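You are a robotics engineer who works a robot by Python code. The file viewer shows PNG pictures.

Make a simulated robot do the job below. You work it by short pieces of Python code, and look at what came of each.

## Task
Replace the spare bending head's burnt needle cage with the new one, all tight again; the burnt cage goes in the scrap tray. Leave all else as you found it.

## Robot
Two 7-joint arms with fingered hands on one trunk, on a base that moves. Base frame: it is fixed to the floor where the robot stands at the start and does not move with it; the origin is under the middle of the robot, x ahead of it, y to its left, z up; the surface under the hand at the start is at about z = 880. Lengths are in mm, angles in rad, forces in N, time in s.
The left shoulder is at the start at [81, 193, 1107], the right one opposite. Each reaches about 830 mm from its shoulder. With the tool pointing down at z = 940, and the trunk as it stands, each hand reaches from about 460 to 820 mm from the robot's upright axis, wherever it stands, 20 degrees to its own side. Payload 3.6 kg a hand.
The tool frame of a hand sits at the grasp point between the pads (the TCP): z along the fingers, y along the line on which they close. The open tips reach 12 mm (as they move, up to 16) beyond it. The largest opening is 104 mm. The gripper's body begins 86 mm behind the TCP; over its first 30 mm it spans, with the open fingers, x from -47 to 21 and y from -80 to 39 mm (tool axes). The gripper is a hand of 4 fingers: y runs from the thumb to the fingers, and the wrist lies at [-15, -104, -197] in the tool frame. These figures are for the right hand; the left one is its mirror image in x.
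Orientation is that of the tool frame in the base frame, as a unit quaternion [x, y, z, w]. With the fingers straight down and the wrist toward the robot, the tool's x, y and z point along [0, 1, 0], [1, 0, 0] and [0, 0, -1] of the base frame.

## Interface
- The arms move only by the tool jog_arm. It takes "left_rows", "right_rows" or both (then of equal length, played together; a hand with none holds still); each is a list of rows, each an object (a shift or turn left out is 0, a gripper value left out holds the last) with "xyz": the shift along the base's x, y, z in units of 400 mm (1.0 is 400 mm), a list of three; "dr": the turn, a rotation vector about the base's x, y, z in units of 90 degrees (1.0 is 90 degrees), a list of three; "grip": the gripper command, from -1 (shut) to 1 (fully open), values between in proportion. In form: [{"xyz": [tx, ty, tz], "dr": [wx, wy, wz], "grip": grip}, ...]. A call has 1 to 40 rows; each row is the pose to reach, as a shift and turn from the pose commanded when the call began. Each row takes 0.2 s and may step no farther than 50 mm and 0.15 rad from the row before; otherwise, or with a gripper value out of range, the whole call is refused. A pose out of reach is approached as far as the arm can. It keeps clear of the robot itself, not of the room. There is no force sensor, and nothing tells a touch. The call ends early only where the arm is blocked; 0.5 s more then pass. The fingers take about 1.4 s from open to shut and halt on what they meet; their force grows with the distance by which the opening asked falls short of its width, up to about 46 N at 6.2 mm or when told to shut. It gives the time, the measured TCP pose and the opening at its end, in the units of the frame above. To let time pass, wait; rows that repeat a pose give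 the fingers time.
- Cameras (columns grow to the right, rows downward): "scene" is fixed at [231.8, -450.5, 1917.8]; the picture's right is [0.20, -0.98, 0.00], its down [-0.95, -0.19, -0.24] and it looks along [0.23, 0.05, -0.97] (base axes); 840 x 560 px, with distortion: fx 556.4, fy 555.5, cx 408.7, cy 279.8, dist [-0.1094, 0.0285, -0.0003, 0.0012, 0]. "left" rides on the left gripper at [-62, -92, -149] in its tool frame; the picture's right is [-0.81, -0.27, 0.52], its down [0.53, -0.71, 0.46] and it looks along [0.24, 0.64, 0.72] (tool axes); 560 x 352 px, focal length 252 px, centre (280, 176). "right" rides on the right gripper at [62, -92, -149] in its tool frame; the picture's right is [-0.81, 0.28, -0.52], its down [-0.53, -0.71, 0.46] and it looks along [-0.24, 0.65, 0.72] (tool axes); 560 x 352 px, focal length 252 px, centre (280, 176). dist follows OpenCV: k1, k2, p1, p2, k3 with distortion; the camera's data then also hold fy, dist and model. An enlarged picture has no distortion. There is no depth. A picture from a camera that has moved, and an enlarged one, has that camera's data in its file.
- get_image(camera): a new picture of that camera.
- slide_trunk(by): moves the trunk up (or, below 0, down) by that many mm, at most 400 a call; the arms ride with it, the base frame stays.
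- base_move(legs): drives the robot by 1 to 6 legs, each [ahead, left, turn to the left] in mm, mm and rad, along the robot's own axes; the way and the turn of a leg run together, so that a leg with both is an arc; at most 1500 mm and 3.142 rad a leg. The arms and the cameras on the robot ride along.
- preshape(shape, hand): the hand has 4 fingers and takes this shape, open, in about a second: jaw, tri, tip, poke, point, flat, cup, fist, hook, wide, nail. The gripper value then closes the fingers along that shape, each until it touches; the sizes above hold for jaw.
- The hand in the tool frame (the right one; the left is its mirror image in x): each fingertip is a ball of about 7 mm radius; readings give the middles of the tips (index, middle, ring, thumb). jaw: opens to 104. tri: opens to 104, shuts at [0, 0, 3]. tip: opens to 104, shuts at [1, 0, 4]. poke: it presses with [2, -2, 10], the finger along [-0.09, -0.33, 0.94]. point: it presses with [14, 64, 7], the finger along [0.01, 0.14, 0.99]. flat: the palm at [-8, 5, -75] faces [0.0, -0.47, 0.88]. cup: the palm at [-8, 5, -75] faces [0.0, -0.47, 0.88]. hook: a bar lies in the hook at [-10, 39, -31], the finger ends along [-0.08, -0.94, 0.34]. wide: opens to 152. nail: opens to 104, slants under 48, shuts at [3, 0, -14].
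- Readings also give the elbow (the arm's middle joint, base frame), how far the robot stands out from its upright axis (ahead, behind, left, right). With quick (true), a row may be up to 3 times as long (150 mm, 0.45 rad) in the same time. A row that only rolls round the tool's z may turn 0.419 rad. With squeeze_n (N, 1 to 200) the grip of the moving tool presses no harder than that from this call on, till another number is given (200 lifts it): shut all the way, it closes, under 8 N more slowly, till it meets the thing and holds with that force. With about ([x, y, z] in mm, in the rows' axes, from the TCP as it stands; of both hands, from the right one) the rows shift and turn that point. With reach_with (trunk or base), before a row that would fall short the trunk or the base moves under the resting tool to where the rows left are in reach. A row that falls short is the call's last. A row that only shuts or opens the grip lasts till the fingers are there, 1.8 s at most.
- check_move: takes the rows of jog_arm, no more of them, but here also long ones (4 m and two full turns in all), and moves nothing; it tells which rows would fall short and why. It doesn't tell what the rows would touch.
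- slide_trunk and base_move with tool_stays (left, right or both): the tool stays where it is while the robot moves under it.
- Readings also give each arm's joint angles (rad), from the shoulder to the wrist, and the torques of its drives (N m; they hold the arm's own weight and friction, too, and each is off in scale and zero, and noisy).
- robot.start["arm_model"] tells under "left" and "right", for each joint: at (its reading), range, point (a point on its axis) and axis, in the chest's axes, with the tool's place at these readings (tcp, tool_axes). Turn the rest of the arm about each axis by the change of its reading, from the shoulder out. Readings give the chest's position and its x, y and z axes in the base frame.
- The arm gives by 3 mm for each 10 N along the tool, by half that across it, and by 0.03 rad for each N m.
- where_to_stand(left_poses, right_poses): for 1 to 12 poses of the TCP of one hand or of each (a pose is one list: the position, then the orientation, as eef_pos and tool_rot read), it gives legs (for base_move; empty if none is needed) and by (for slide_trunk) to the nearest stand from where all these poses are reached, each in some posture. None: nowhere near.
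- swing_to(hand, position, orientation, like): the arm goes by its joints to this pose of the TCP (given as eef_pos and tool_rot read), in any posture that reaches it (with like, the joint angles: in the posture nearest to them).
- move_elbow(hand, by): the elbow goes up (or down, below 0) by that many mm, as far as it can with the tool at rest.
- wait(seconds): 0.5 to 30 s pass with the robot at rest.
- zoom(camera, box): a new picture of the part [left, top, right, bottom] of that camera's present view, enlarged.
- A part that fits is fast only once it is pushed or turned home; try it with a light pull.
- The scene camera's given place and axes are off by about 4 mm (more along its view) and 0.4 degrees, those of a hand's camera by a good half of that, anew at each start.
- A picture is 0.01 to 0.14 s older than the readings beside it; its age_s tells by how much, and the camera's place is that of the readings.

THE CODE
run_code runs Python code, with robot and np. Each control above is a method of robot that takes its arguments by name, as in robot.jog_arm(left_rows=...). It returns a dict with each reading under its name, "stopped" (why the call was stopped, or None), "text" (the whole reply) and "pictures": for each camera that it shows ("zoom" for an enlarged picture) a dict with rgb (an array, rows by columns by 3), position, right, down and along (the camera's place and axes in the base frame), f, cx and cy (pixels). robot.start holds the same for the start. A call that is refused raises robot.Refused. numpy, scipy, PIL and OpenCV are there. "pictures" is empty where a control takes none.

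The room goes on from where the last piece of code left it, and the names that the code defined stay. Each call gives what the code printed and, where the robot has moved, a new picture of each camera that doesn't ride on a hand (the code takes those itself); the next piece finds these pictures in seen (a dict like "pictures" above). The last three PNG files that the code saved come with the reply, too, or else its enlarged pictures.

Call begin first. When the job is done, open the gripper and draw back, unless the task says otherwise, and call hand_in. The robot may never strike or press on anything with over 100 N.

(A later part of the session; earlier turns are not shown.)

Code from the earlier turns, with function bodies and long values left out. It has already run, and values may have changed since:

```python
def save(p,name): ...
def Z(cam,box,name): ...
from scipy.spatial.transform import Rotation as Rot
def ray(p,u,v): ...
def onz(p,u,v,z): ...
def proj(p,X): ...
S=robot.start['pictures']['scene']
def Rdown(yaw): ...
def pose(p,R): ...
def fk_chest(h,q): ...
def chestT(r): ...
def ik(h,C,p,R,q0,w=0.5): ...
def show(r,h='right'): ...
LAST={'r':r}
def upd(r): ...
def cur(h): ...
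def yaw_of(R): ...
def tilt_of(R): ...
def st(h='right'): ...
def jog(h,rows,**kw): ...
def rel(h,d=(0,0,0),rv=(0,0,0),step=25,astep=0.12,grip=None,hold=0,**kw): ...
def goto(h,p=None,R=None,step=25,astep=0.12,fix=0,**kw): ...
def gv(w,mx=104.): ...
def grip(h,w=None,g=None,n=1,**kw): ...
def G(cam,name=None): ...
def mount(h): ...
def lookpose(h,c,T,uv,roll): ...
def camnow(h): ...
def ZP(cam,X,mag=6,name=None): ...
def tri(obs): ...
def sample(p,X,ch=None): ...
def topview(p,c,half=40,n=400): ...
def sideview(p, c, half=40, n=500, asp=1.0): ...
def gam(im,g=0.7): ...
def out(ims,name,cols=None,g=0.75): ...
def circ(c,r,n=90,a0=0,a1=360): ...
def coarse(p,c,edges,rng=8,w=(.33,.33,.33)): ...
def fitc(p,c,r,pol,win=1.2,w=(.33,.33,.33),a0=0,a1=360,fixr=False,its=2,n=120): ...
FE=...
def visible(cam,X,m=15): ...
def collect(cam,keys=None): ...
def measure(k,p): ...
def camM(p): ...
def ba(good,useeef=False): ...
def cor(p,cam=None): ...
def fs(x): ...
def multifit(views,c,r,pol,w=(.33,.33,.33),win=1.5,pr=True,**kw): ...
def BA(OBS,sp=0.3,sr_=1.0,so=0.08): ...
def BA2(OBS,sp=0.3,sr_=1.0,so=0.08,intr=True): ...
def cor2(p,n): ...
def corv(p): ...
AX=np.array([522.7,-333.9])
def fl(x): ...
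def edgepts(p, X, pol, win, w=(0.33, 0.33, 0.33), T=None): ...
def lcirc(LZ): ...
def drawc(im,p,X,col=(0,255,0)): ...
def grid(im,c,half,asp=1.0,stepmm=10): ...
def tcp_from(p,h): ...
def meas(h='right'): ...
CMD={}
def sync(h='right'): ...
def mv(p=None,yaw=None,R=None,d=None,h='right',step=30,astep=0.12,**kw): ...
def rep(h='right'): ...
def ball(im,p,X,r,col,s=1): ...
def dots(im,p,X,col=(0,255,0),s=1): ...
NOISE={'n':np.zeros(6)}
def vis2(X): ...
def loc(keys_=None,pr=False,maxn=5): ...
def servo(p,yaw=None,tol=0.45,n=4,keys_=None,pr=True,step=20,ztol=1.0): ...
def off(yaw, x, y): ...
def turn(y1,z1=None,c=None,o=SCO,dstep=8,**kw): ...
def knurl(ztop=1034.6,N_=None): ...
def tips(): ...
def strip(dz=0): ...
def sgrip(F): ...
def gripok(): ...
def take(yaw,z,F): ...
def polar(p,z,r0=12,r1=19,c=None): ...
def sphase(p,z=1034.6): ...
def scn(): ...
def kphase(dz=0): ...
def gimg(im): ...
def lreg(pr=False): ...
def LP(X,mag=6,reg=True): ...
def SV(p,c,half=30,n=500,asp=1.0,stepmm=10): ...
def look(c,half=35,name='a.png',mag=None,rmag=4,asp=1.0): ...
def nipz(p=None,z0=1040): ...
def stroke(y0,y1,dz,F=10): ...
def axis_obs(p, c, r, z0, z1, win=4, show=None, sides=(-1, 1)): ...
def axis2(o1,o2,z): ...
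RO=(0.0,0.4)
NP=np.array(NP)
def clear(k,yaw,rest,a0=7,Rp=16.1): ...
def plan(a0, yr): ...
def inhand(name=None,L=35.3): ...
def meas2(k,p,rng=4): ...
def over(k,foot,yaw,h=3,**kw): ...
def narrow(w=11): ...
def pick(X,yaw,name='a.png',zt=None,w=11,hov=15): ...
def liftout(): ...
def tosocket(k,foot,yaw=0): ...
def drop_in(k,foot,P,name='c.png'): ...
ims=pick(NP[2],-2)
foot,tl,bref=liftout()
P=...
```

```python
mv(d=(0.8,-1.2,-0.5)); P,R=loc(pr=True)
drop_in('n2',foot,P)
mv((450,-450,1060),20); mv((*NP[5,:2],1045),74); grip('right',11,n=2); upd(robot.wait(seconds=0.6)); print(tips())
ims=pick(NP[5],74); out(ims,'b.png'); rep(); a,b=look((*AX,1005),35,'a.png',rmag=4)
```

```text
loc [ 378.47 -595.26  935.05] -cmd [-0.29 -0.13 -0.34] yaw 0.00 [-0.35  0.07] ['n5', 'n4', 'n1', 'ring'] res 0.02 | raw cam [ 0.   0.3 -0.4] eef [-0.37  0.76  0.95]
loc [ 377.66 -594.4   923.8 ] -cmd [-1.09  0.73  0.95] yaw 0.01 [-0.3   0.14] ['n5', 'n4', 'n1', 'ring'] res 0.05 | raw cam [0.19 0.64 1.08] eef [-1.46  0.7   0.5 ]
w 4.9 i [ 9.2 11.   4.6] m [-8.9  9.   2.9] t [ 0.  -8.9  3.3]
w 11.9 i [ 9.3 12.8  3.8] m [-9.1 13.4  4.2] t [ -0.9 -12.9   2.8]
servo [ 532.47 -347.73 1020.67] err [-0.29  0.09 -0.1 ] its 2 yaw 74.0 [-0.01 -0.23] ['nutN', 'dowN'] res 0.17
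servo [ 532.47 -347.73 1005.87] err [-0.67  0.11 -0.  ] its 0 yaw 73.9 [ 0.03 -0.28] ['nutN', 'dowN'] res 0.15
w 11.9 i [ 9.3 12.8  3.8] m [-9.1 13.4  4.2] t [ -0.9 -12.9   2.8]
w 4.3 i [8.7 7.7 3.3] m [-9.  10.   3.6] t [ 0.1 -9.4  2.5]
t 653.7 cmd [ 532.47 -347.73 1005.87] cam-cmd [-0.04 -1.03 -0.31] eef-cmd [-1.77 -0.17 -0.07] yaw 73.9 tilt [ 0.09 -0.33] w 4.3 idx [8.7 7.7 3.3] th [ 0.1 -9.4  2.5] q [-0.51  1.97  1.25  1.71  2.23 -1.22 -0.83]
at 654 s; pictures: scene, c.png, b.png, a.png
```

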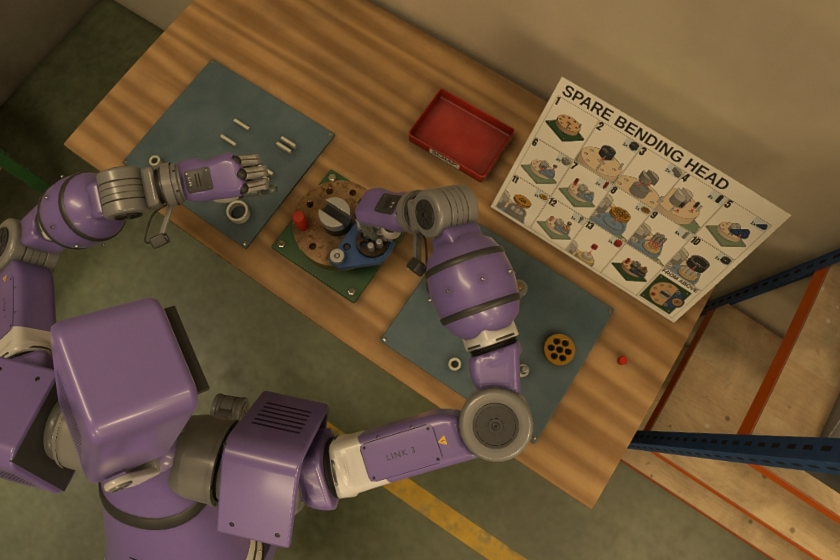

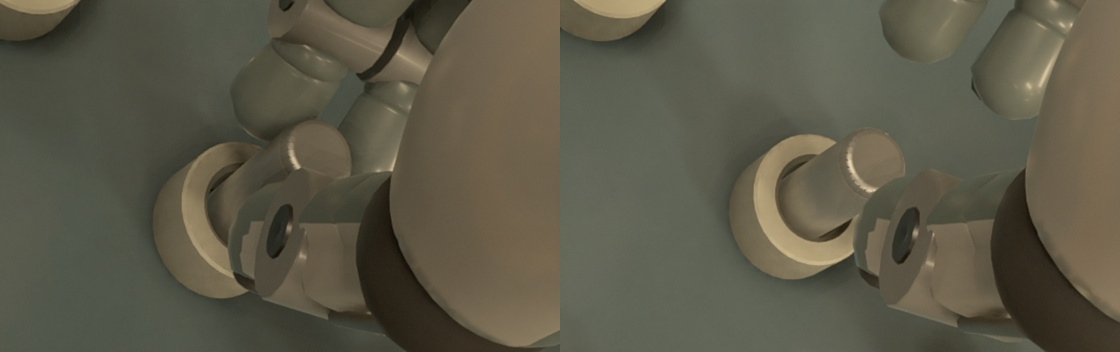

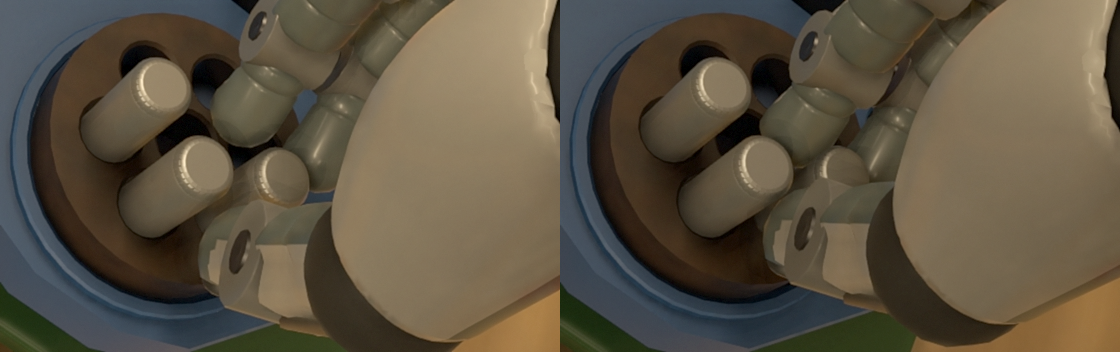

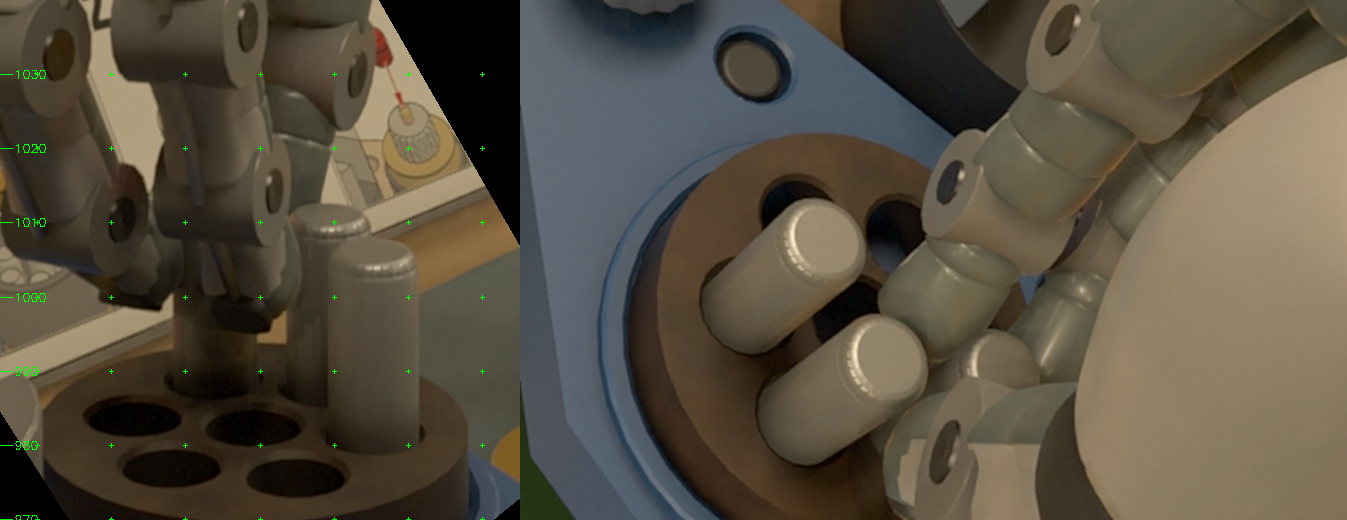

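```python
foot,tl,bref=liftout()
if abs(foot[2]-34.5)<2.5 and np.linalg.norm(foot[:2]-[0,1.5])<3.5: P=tosocket('n5',foot)
```

```text
w 4.2 i [8.7 7.7 3.3] m [-9.  10.   3.6] t [ 0.1 -9.4  2.5]
foot [ 0.05  1.72 34.29] axis [ 0.02 -0.02  1.  ] sc 0.71 0.20 w 4.2 i [8.7 7.7 3.3] m [-9.  10.   3.6] t [ 0.1 -9.4  2.5]
servo [ 323.1  -570.82  943.29] err [-0.58 -0.63  0.56] its 2 yaw 0.3 [-0.16  0.12] ['n4', 'n1'] res 0.02
servo [ 323.1  -570.82  936.29] err [0.21 0.36 0.36] its 1 yaw 0.3 [-0.15  0.14] ['n4', 'n1'] res 0.03
w 4.2 i [8.6 8.3 4.2] m [-7.4  8.6  3.6] t [  0.1 -10.1   3.5]
at 667 s; pictures: scene, a.png, b.png
```

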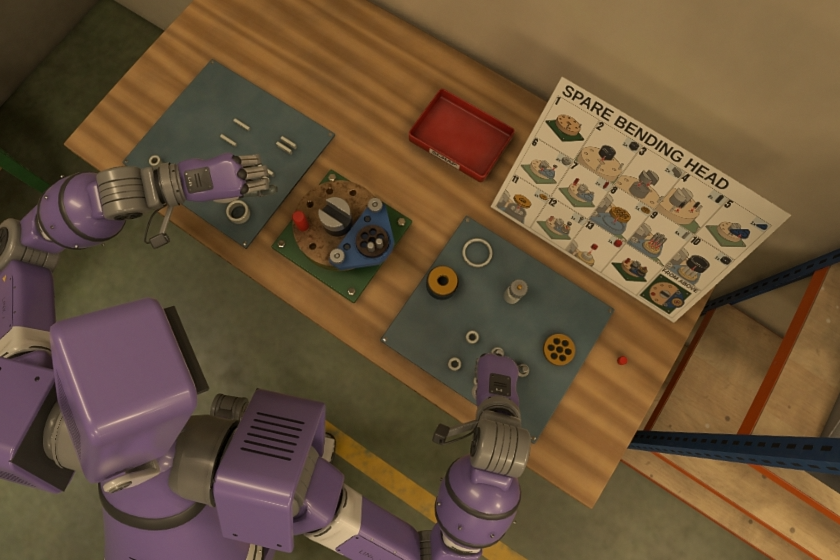

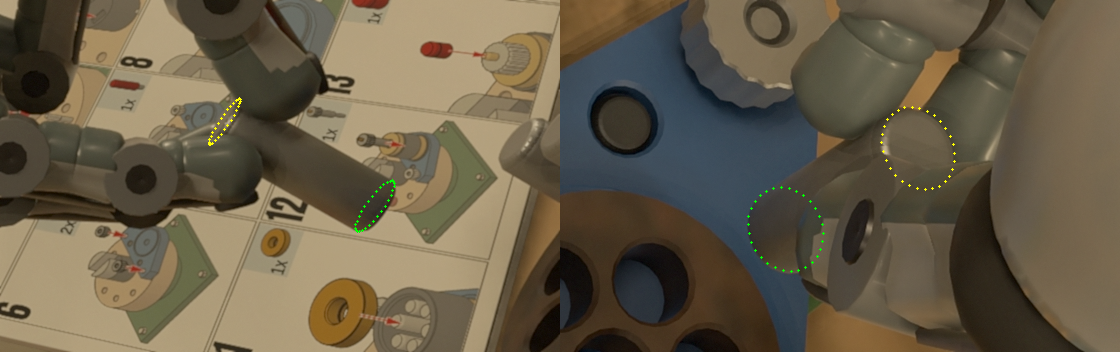

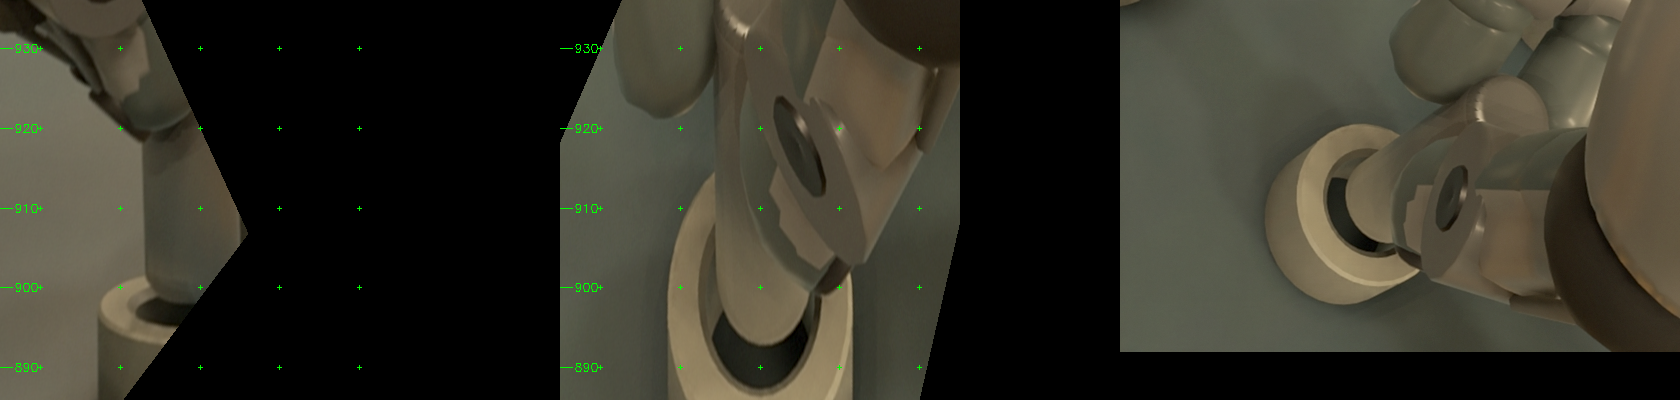

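```python
drop_in('n5',foot,P)
mv((450,-450,1060),16); mv((*NP[4,:2],1045),16); grip('right',11,n=2); upd(robot.wait(seconds=0.6)); print(tips())
ims=pick(NP[4],16)
if 2<LAST['r']['right_width']<8:
    foot,tl,bref=liftout()
    if abs(foot[2]-34.5)<2.5 and np.linalg.norm(foot[:2]-[0,1.5])<3.5: P=tosocket('n1',foot)
```

```text
loc [ 323.51 -570.36  923.47] -cmd [0.4  0.45 0.75] yaw 0.23 [-0.15  0.11] ['n4', 'n1', 'ring'] res 0.02 | raw cam [-0.58  0.8  -0.35] eef [-0.01 -0.74 -0.07]
w 4.2 i [8.6 8.3 4.2] m [-7.4  8.6  3.6] t [  0.1 -10.1   3.5]
w 10.5 i [ 9.  12.9  4.7] m [-8.8 12.5  4.1] t [  0.2 -13.3   2.3]
servo [ 515.57 -348.87 1020.61] err [0.37 0.23 0.68] its 3 yaw 15.9 [-0.3  -0.26] ['nutN', 'dowN', 'dowF', 'nutF'] res 0.26
servo [ 515.57 -348.87 1005.81] err [ 0.06  0.54 -0.18] its 1 yaw 15.8 [-0.17 -0.27] ['nutN', 'dowN', 'dowF', 'ring'] res 0.28
w 10.5 i [ 9.  12.9  4.7] m [-8.8 12.5  4.1] t [  0.2 -13.3   2.3]
w 2.1 i [8.2 9.8 4.7] m [-8.6  8.8  4.9] t [ -0.1 -10.3   2.2]
w 2.2 i [9.5 9.6 4. ] m [-9.3  9.4  4.1] t [ -0.1 -10.3   2.2]
foot [ 0.98  1.78 34.7 ] axis [ 0.03 -0.02  1.  ] sc 0.69 0.20 w 2.2 i [9.5 9.6 4. ] m [-9.3  9.4  4.1] t [ -0.1 -10.3   2.2]
servo [ 399.82 -544.41  943.87] err [ 1.38 -0.89  1.04] its 2 yaw 0.0 [-0.31  0.01] ['n4', 'ring'] res 0.01
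servo [ 399.82 -544.41  936.87] err [0.11 0.14 0.63] its 2 yaw 0.0 [-0.38  0.01] ['n4', 'ring'] res 0.03
w 4.0 i [9.5 9.5 3.8] m [-9.5  8.6  4. ] t [  0.3 -10.1   3. ]
at 697 s; pictures: scene, c.png, a.png, b.png
```

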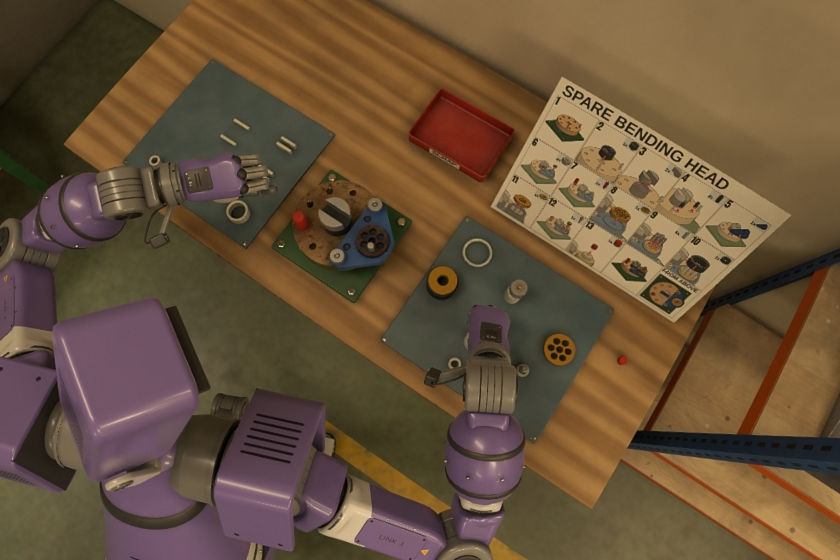

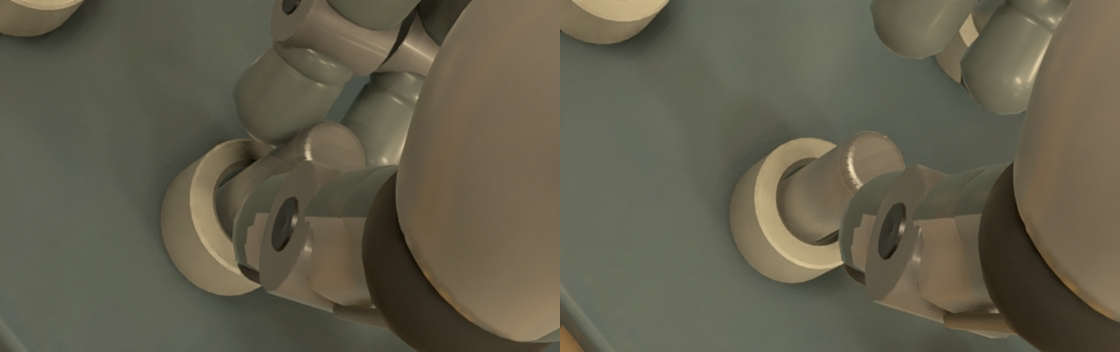

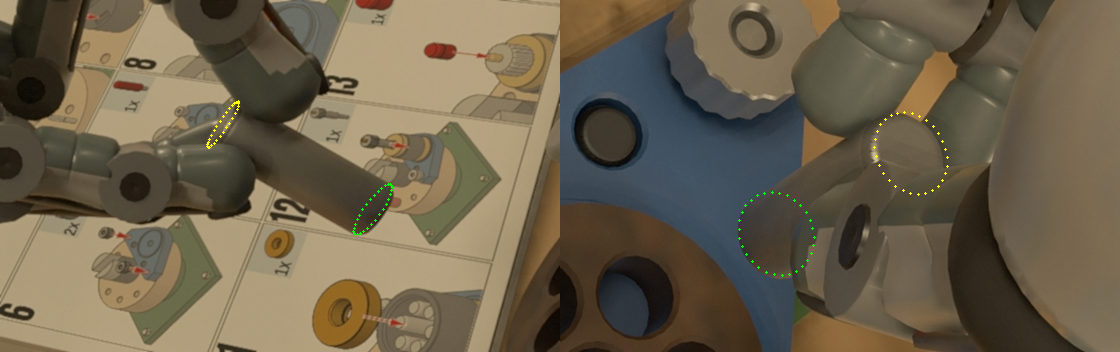

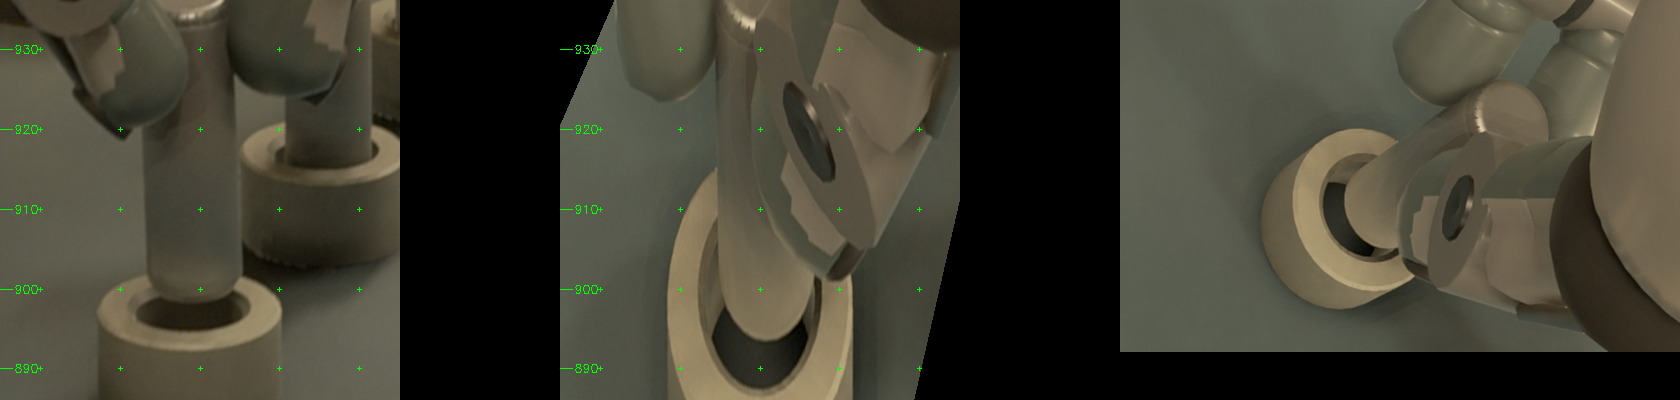

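```python
CMD['right'][0]-=np.array([0.6,0.3,0]); mv(d=(0.6,0.3,0)); P,R=loc(pr=True)
drop_in('n1',foot,P)
mv((450,-450,1060),10); mv((*NP[3,:2],1045),10); grip('right',11,n=2); upd(robot.wait(seconds=0.6)); print(tips())
ims=pick(NP[3],10)
_vis2=vis2
def vis2(X):
    return _vis2(X) or any(X is FE[k][0] for k in EXTRA)
EXTRA=[]
if 1<LAST['r']['right_width']<8:
    foot,tl,bref=liftout(); EXTRA=['n4']
    if abs(foot[2]-34.5)<2.5 and np.linalg.norm(foot[:2]-[0,1.5])<3.5: P=tosocket('n4',foot)
```

```text
loc [ 400.92 -543.36  936.47] -cmd [ 1.1   1.05 -0.4 ] yaw 0.06 [-0.27  0.03] ['n4', 'ring'] res 0.02 | raw cam [-0.17  0.09 -0.14] eef [-0.82  0.06  1.03]
loc [ 400.1  -543.9   925.46] -cmd [0.28 0.51 1.56] yaw 0.03 [-0.26  0.14] ['n4', 'ring'] res 0.01 | raw cam [-0.76 -0.3  -0.36] eef [-0.8   0.6  -0.66]
w 4.0 i [9.5 9.5 3.8] m [-9.5  8.6  4. ] t [  0.3 -10.1   3. ]
w 10.9 i [ 8.  12.5  4. ] m [-8.4 13.1  4.6] t [  0.2 -13.5   3. ]
servo [ 505.69 -335.91 1020.94] err [-0.43  0.17 -0.32] its 2 yaw 10.2 [-0.04 -0.01] ['nutN', 'dowN', 'dowF'] res 0.25
servo [ 505.69 -335.91 1006.14] err [-0.07  0.58 -0.  ] its 1 yaw 10.1 [-0.06  0.11] ['nutN', 'dowN', 'dowF'] res 0.21
w 10.9 i [ 8.  12.5  4. ] m [-8.4 13.1  4.6] t [  0.2 -13.5   3. ]
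w 5.1 i [9.1 8.2 3.7] m [-7.9 10.3  4.7] t [  0.2 -10.6   2.2]
w 4.8 i [9.1 8.2 3.7] m [-8.3  8.8  4.4] t [  0.2 -10.6   2.2]
foot [-0.31  1.38 34.5 ] axis [-0.01 -0.02  1.  ] sc 0.70 0.20 w 3.8 i [9.1 8.2 3.7] m [-8.3  8.8  4.4] t [  0.6 -10.6   3.1]
servo [ 344.89 -519.75  943.59] err [-1.17  0.05  0.05] its 2 yaw 0.2 [-0.11  0.11] ['n4', 'n6', 'ring'] res 0.05
servo [ 344.89 -519.75  936.59] err [-0.03 -0.44 -0.85] its 1 yaw 0.2 [-0.21  0.16] ['n4', 'ring'] res 0.02
w 2.1 i [9.1 8.2 3.7] m [-8.8 10.1  3.9] t [  0.6 -10.6   3.1]
at 727 s; pictures: scene, c.png, a.png, b.png
```

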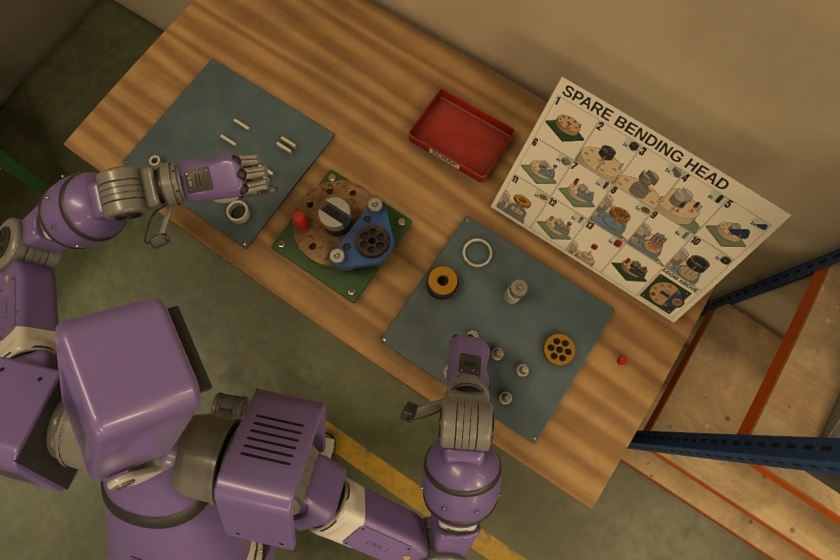

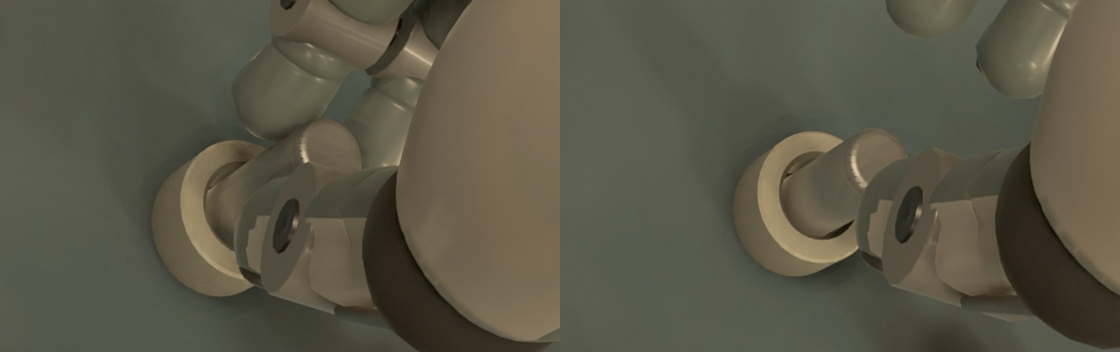

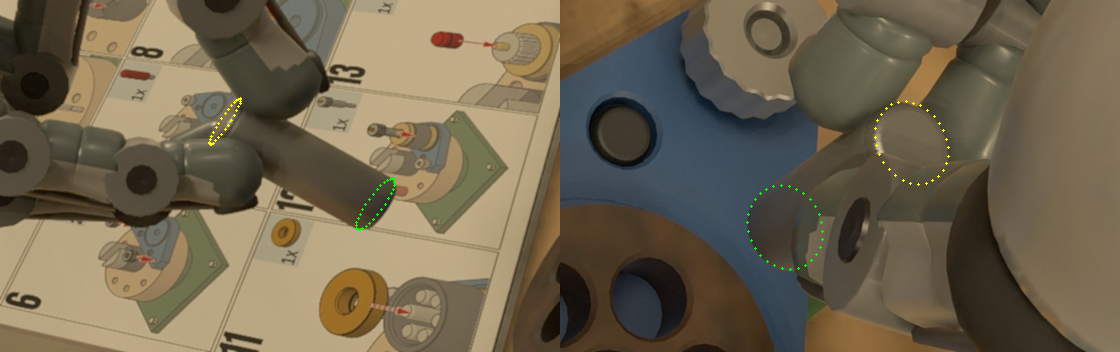

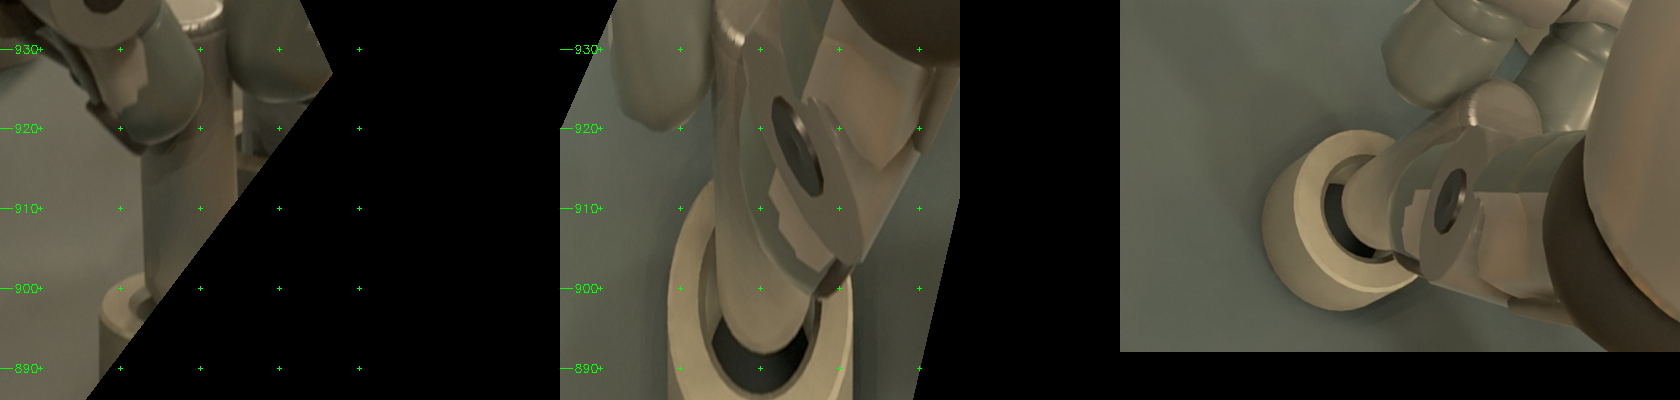

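```python
drop_in('n4',foot,P); EXTRA=[]
mv((400,-560,1060),0)
pt=cor(Z('scene',[400,80,530,190],'b.png'),'scene')
a=LP((*AX,980),6); 
out([SV(a,(*AX,978),40,800,0.6,5)],'a.png',g=0.6)
Sc=cor(dict(S,cam='scene'))
for uv in [(441,89),(515,128),(483,181),(409,136)]: print(onz(Sc,*uv,915),onz(Sc,*uv,885))
p0,R0=CMD['right']
for T,yaw in [((790,-430,905),-23),((775,-420,905),-23),((790,-430,960),-23),((790,-430,905),0)]:
    r=robot.check_move(right_rows=[{'xyz':list(map(float,(np.array(T)-p0)/400)),'dr':[0,0,yaw/90]}]); print(T,yaw,r['text'])
```

```text
loc [ 344.79 -520.36  923.17] -cmd [-0.1  -0.61 -0.99] yaw 0.18 [-0.18  0.19] ['n4', 'ring'] res 0.03 | raw cam [ 1.16 -0.31  0.11] eef [ 0.41 -0.34  0.53]
w 2.2 i [9.1 8.2 3.7] m [-8.8 10.1  3.9] t [  0.6 -10.6   3.1]
[ 894.8  -393.96  915.  ] [ 914.53 -392.2   885.  ]
[ 835.59 -557.19  915.  ] [ 853.55 -560.3   885.  ]
[ 706.67 -511.65  915.  ] [ 720.78 -513.41  885.  ]
[ 774.63 -350.27  915.  ] [ 790.77 -347.21  885.  ]
(790, -430, 905) -23 right hand would fall short: row 1 (row 1: joint 2 at its end (1 is at the shoulder); short by 6.0 mm and 0.0 rad; another posture of the arm reaches the last pose; with reach_with the robot looks for a place from which the rows are in reach)
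right fingertips at the last pose, as now bent (base frame): [[808.0, -429.0, 900.0], [802.0, -445.0, 900.0], [774.0, -451.0, 960.0], [774.0, -424.0, 901.0]]
(775, -420, 905) -23 every row is in reach
right fingertips at the last pose, as now bent (base frame): [[793.0, -419.0, 900.0], [787.0, -435.0, 900.0], [759.0, -441.0, 960.0], [759.0, -414.0, 901.0]]
(790, -430, 960) -23 right hand would fall short: row 1 (row 1: joint 2 at its end (1 is at the shoulder); short by 9.0 mm and 0.0 rad; another posture of the arm reaches the last pose; with reach_with the robot looks for a place from which the rows are in reach)
right fingertips at the last pose, as now bent (base frame): [[808.0, -429.0, 955.0], [802.0, -445.0, 955.0], [774.0, -451.0, 1015.0], [774.0, -424.0, 956.0]]
(790, -430, 905) 0 every row is in reach
right fingertips at the last pose, as now bent (base frame): [[806.0, -422.0, 900.0], [806.0, -439.0, 900.0], [783.0, -456.0, 960.0], [773.0, -431.0, 901.0]]
at 733 s; pictures: scene, c.png, b.png, a.png
```

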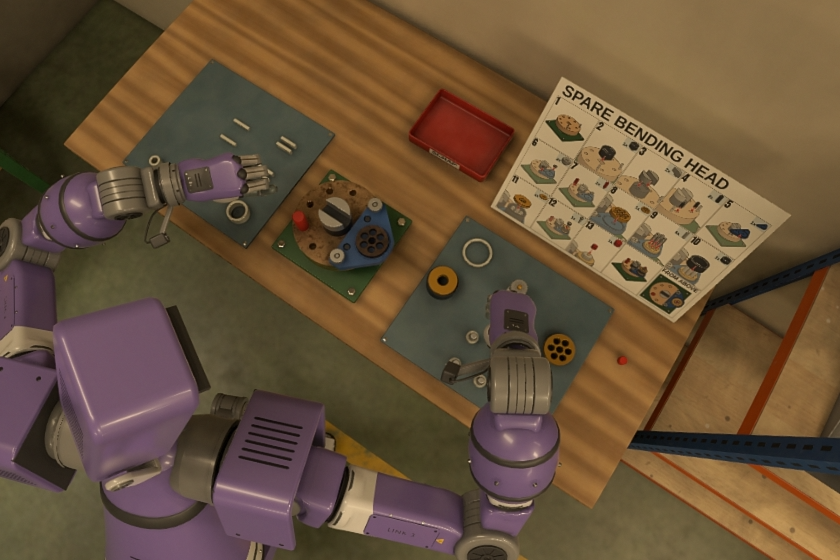

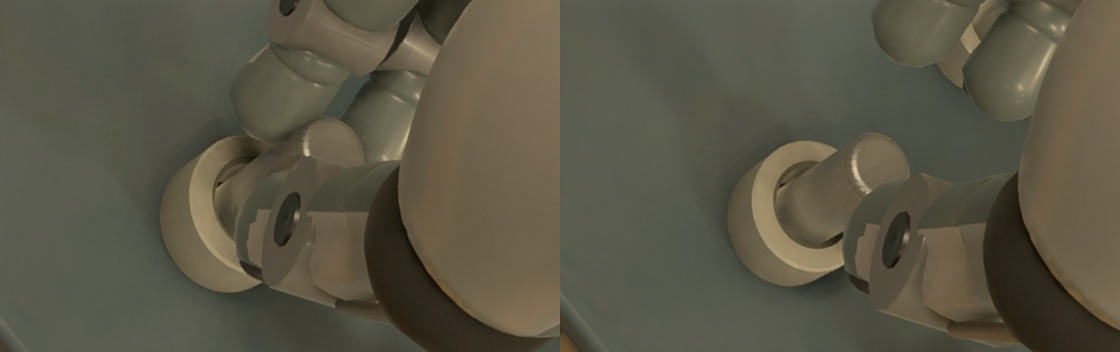

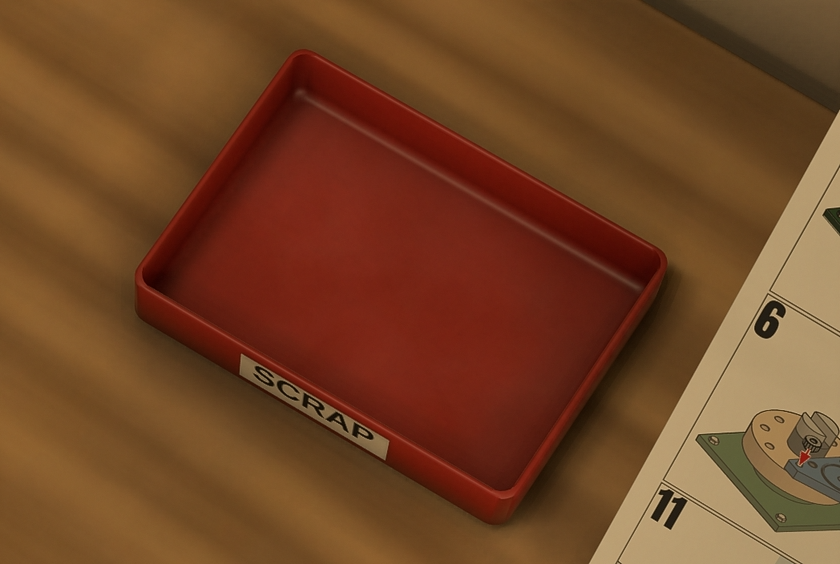

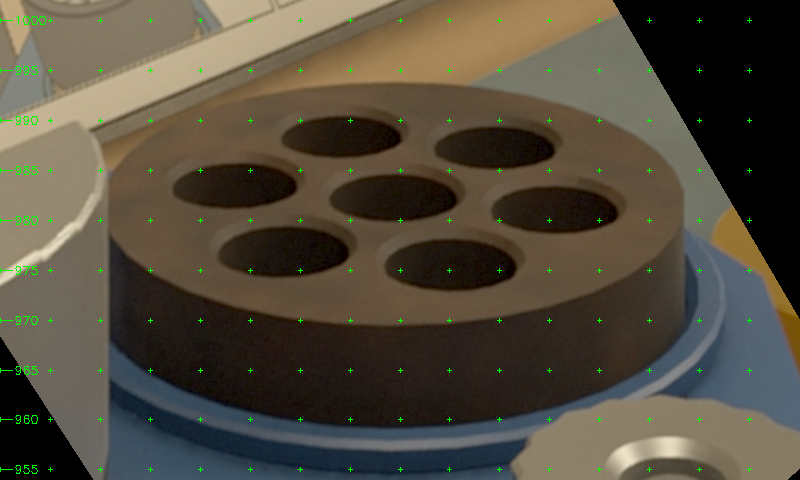

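```python
CC=np.array([522.9,-333.4])
mv((480,-420,1050),-20); mv((*CC,1020),-20); grip('right',70,n=2)
servo(np.r_[CC,1000]-off(-20,*RO),-20,tol=0.7); servo(np.r_[CC,983.6]-off(-20,*RO),-20,tol=0.5,step=4,ztol=0.5); print(tips())
grip('right',61); grip('right',g=-1,squeeze_n=5,n=2); print(tips()); grip('right',g=-1,squeeze_n=8,n=2); upd(robot.wait(seconds=1.5)); print(tips()); loc(pr=True)
a,b=look((*AX,985),48,'a.png',rmag=2.5,asp=0.8)
mv(d=(0,0,10),step=2); print(tips()); loc(pr=True)
a,b=look((*AX,985),48,'b.png',rmag=2.5,asp=0.8)
```

```text
servo [ 522.52 -333.26 1000.  ] err [ 0.32 -0.07 -0.31] its 2 yaw -19.7 [-0.12 -0.06] ['nutN', 'dowN', 'dowF', 'nutF'] res 0.29
servo [ 522.52 -333.26  983.6 ] err [-0.23 -0.1  -0.81] its 4 yaw -19.8 [-0.15  0.05] ['nutN', 'dowN', 'dowF', 'nutF'] res 0.32
w 70.8 i [ 9.1 42.6  3.9] m [-8.  42.5  2.6] t [  0.2 -43.2   2.8]
w 53.2 i [ 8.8 34.2  4. ] m [-8.7 33.7  3.7] t [  0.3 -34.5   3.8]
w 52.2 i [ 9.  32.7  4. ] m [-8.7 33.7  3.7] t [  0.3 -34.5   3.8]
loc [ 522.71 -333.39  983.77] -cmd [ 0.18 -0.13  0.17] yaw -19.73 [-0.01 -0.16] ['nutN', 'dowN', 'dowF', 'nutF'] res 0.35 | raw cam [0.54 1.06 0.22] eef [ 0.19 -0.31  0.33]
w 52.0 i [ 9.  32.7  4. ] m [-8.7 33.7  3.7] t [  0.3 -34.5   3.8]
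loc [ 522.55 -334.34  993.99] -cmd [ 0.02 -1.08  0.39] yaw -19.71 [-0.12  0.01] ['nutN', 'dowN', 'dowF', 'nutF'] res 0.34 | raw cam [0.59 1.26 0.1 ] eef [-0.25  1.14 -0.99]
at 747 s; pictures: scene, a.png, b.png
```

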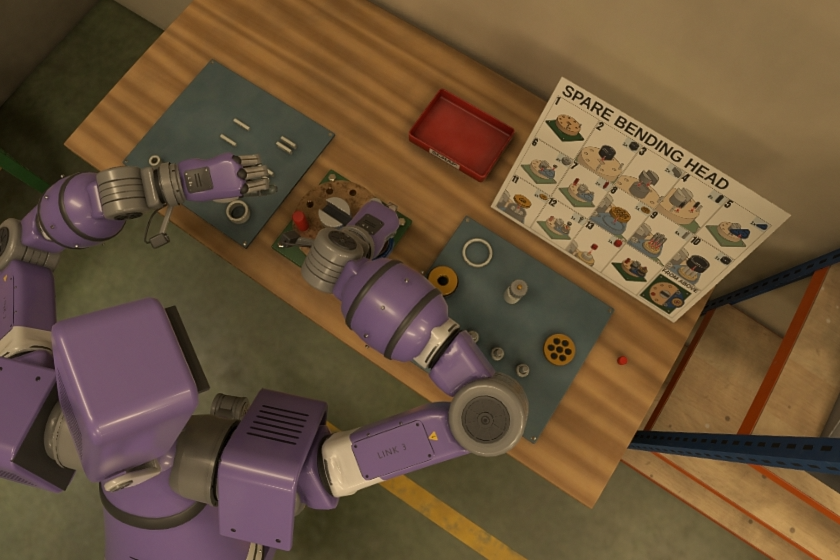

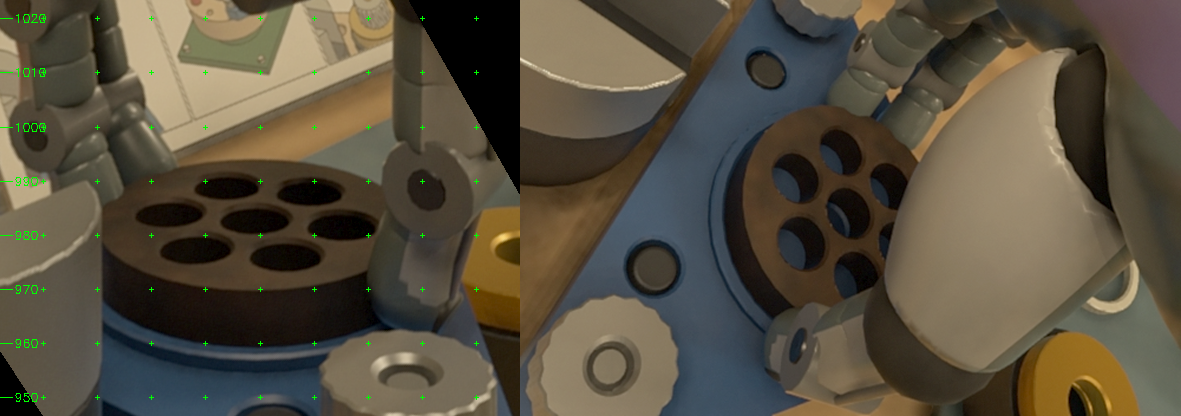

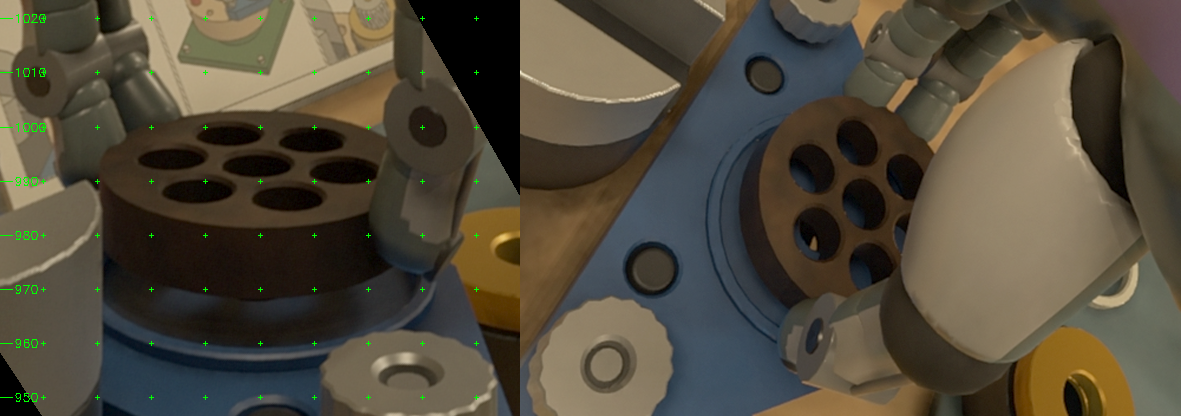

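```python
mv(d=(0,0,40),step=8)
pl=cor(dict(G('left'),cam='left'))
print('poster TL',tri([(pl,281,158),(Sc,562,77)]),'BL',tri([(pl,403,189),(Sc,490,207)]))
print('tray corner',tri([(pl,365,283),(Sc,409,136)]))
p0,R0=CMD['right']
r=robot.check_move(right_rows=[{'xyz':list(map(float,(np.array(T)-p0)/400)),'dr':[0,0,(20+20)/90]} for T in [(650,-400,1020),(795,-440,970),(795,-440,900)]]); print(r['text'])
save(pl,'a.png')
```

```text
poster TL (array([ 806.16, -596.04, 1145.07]), [np.float64(0.59), np.float64(0.59)]) BL (array([ 671.84, -536.28,  878.54]), [np.float64(1.18), np.float64(1.18)])
tray corner (array([ 786.47, -349.37,  886.26]), [np.float64(3.7), np.float64(3.7)])
right hand would fall short: row 2, 3 (row 2: joint 2 at its end (1 is at the shoulder); short by 26.0 mm and 0.0 rad; the last pose is in reach with the trunk moved by -100.0 mm; with reach_with the robot looks for a place from which the rows are in reach)
right fingertips at the last pose, as now bent (base frame): [[823.0, -421.0, 896.0], [830.0, -437.0, 896.0], [801.0, -466.0, 966.0], [763.0, -452.0, 897.0]]
at 749 s; pictures: scene, a.png
```

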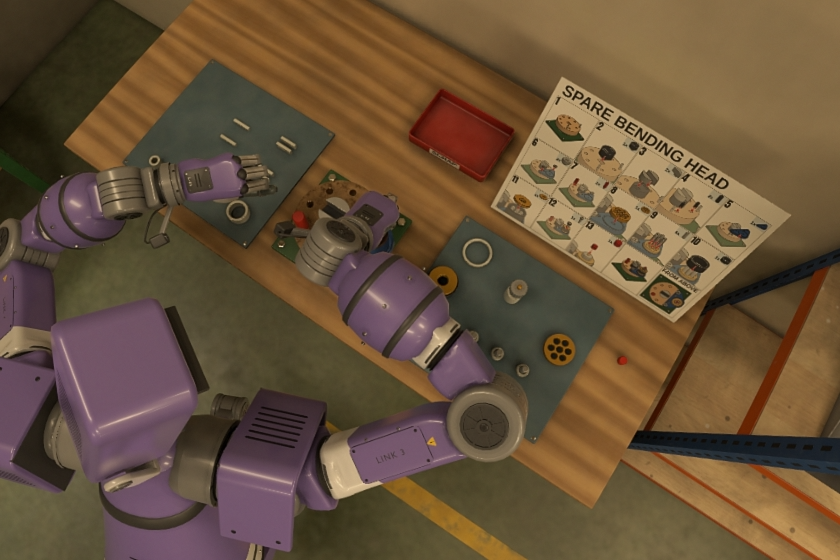

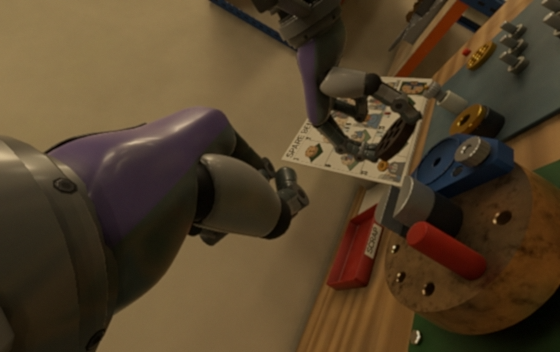

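```python
def chk(poses):
    p0,R0=CMD['right']
    return robot.check_move(right_rows=[{'xyz':list(map(float,(np.array(T,float)-p0)/400)),'dr':list(map(float,(R*R0.inv()).as_rotvec()/(np.pi/2)))} for T,R in poses])['text'].split('\n')[0]
def lean(yaw,t): return Rot.from_rotvec(np.radians(t)*np.array([-0.383,-0.924,0]))*Rdown(yaw)
for T,yaw,t in [((790,-465),0,0),((790,-465),10,0),((790,-465),0,4),((790,-465),10,6),((785,-480),0,0),((795,-460),0,8)]:
    print(T,yaw,t,chk([((650,-400,1020),lean(yaw,0)),((*T,945),lean(yaw,t+5)),((*T,920),lean(yaw,t+2)),((*T,902),lean(yaw,t))]))
```

```text
(790, -465) 0 0 every row is in reach
(790, -465) 10 0 right hand would fall short: row 3, 4 (row 3: joint 2 at its end (1 is at the shoulder); short by 3.0 mm and 0.017 rad; the last pose is in reach with the trunk moved by -50.0 mm; with reach_with the robot looks for a place from which the rows are in reach)
(790, -465) 0 4 every row is in reach
(790, -465) 10 6 every row is in reach
(785, -480) 0 0 every row is in reach
(795, -460) 0 8 every row is in reach
at 749 s; pictures: scene
```

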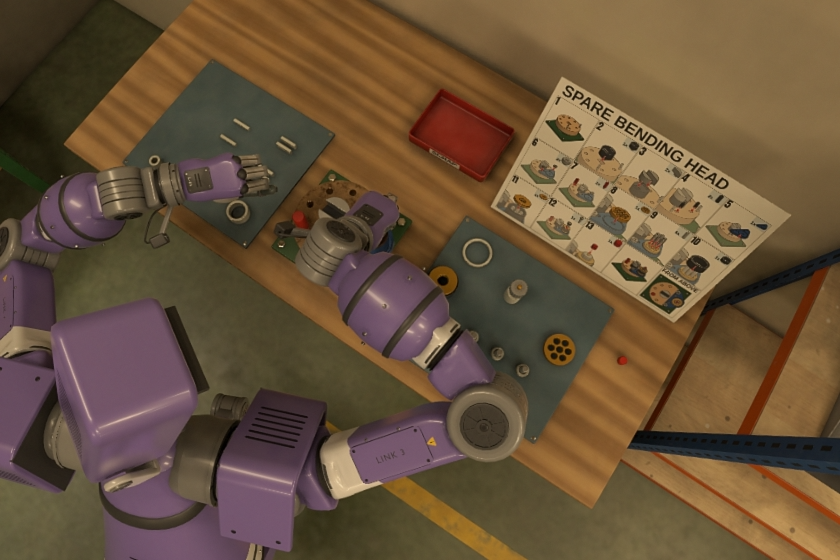

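```python
mv((650,-400,1020),R=lean(0,0),step=20); mv((760,-450,965),R=lean(0,8),step=20); mv((795,-462,935),R=lean(0,7),step=15); rep()
G('right','a.png'); a=cor(ZP('left',(795,-462,915),2.5)); out([SV(a,(795,-462,915),110,800,0.6,20)],'b.png')
```

```text
t 753.9 cmd [ 795. -462.  935.] cam-cmd [ 1.84 -1.33 -0.26] eef-cmd [1.3 0.4 0.1] yaw 0.4 tilt [ 6.49 -2.73] w 51.0 idx [ 8.7 32.8  3.5] th [ -1.1 -33.7   3.8] q [-0.83  2.47  1.22  0.79  1.7  -0.74  0.13]
at 754 s; pictures: scene, a.png, b.png
```

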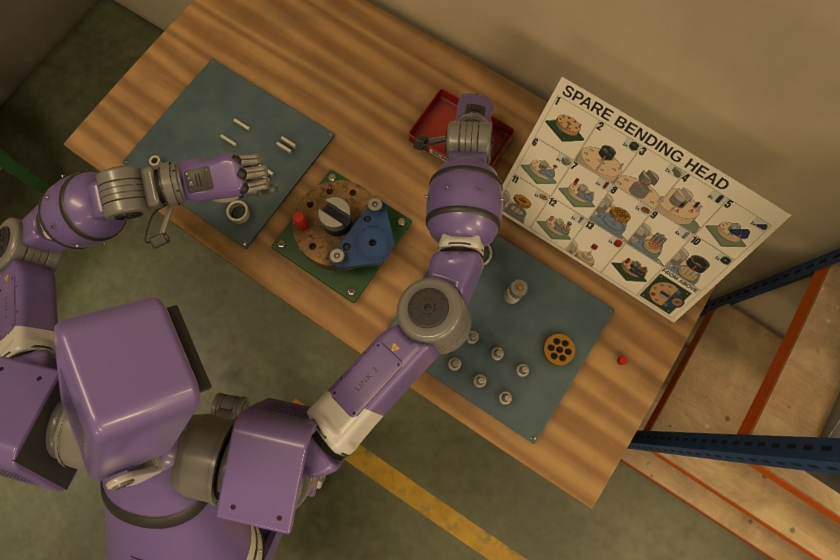

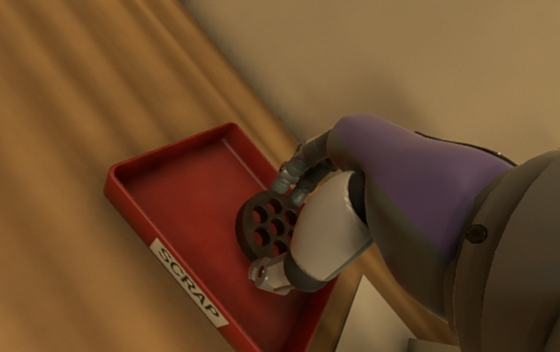

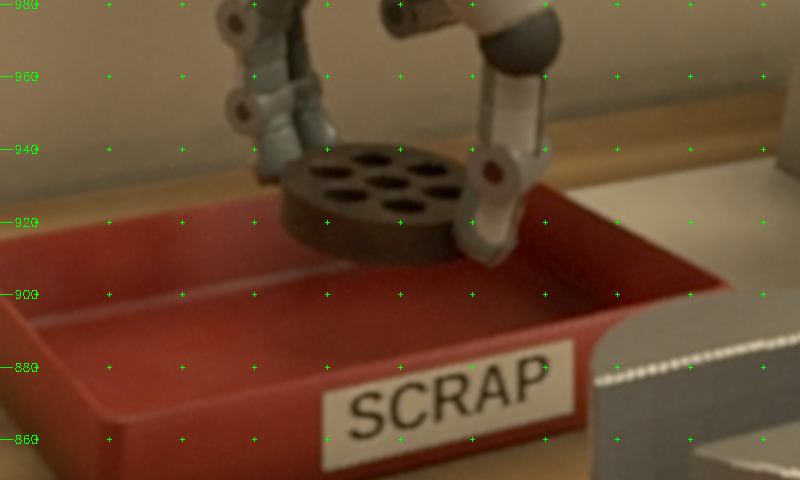

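```python
pr=cor(dict(G('right'),cam='right')); X,e=tri([(pr,222,138),(pt,300,92)]); print('floor corner',X,e, 'rim',tri([(pr,232,122),(pt,300,50)]),tri([(pr,107,168),(pt,137,270)]))
zf=float(np.clip(X[2],882,892))
mv((794,-463,916),R=lean(0,4),step=6); mv((794,-463,zf+17),R=lean(0,2),step=3); rep()
a=cor(ZP('left',(795,-462,900),4)); out([SV(a,(795,-462,900),70,700,0.6,10)],'b.png'); ZP('right',(795,-462,900),2,'a.png')
```

```text
floor corner [ 895.48 -395.82  885.37] [np.float64(0.83), np.float64(0.83)] rim (array([ 901.07, -394.04,  906.57]), [np.float64(0.22), np.float64(0.22)]) (array([ 785.59, -347.35,  908.29]), [np.float64(2.03), np.float64(2.03)])
t 756.5 cmd [ 794.   -463.    902.37] cam-cmd [0.95 0.63 1.35] eef-cmd [0.5  0.8  0.93] yaw 0.3 tilt [ 1.82 -0.65] w 51.0 idx [ 8.7 32.8  3.5] th [ -1.1 -33.7   3.8] q [-0.93  2.56  1.28  0.59  1.82 -0.81 -0.03]
at 757 s; pictures: scene, b.png, a.png
```

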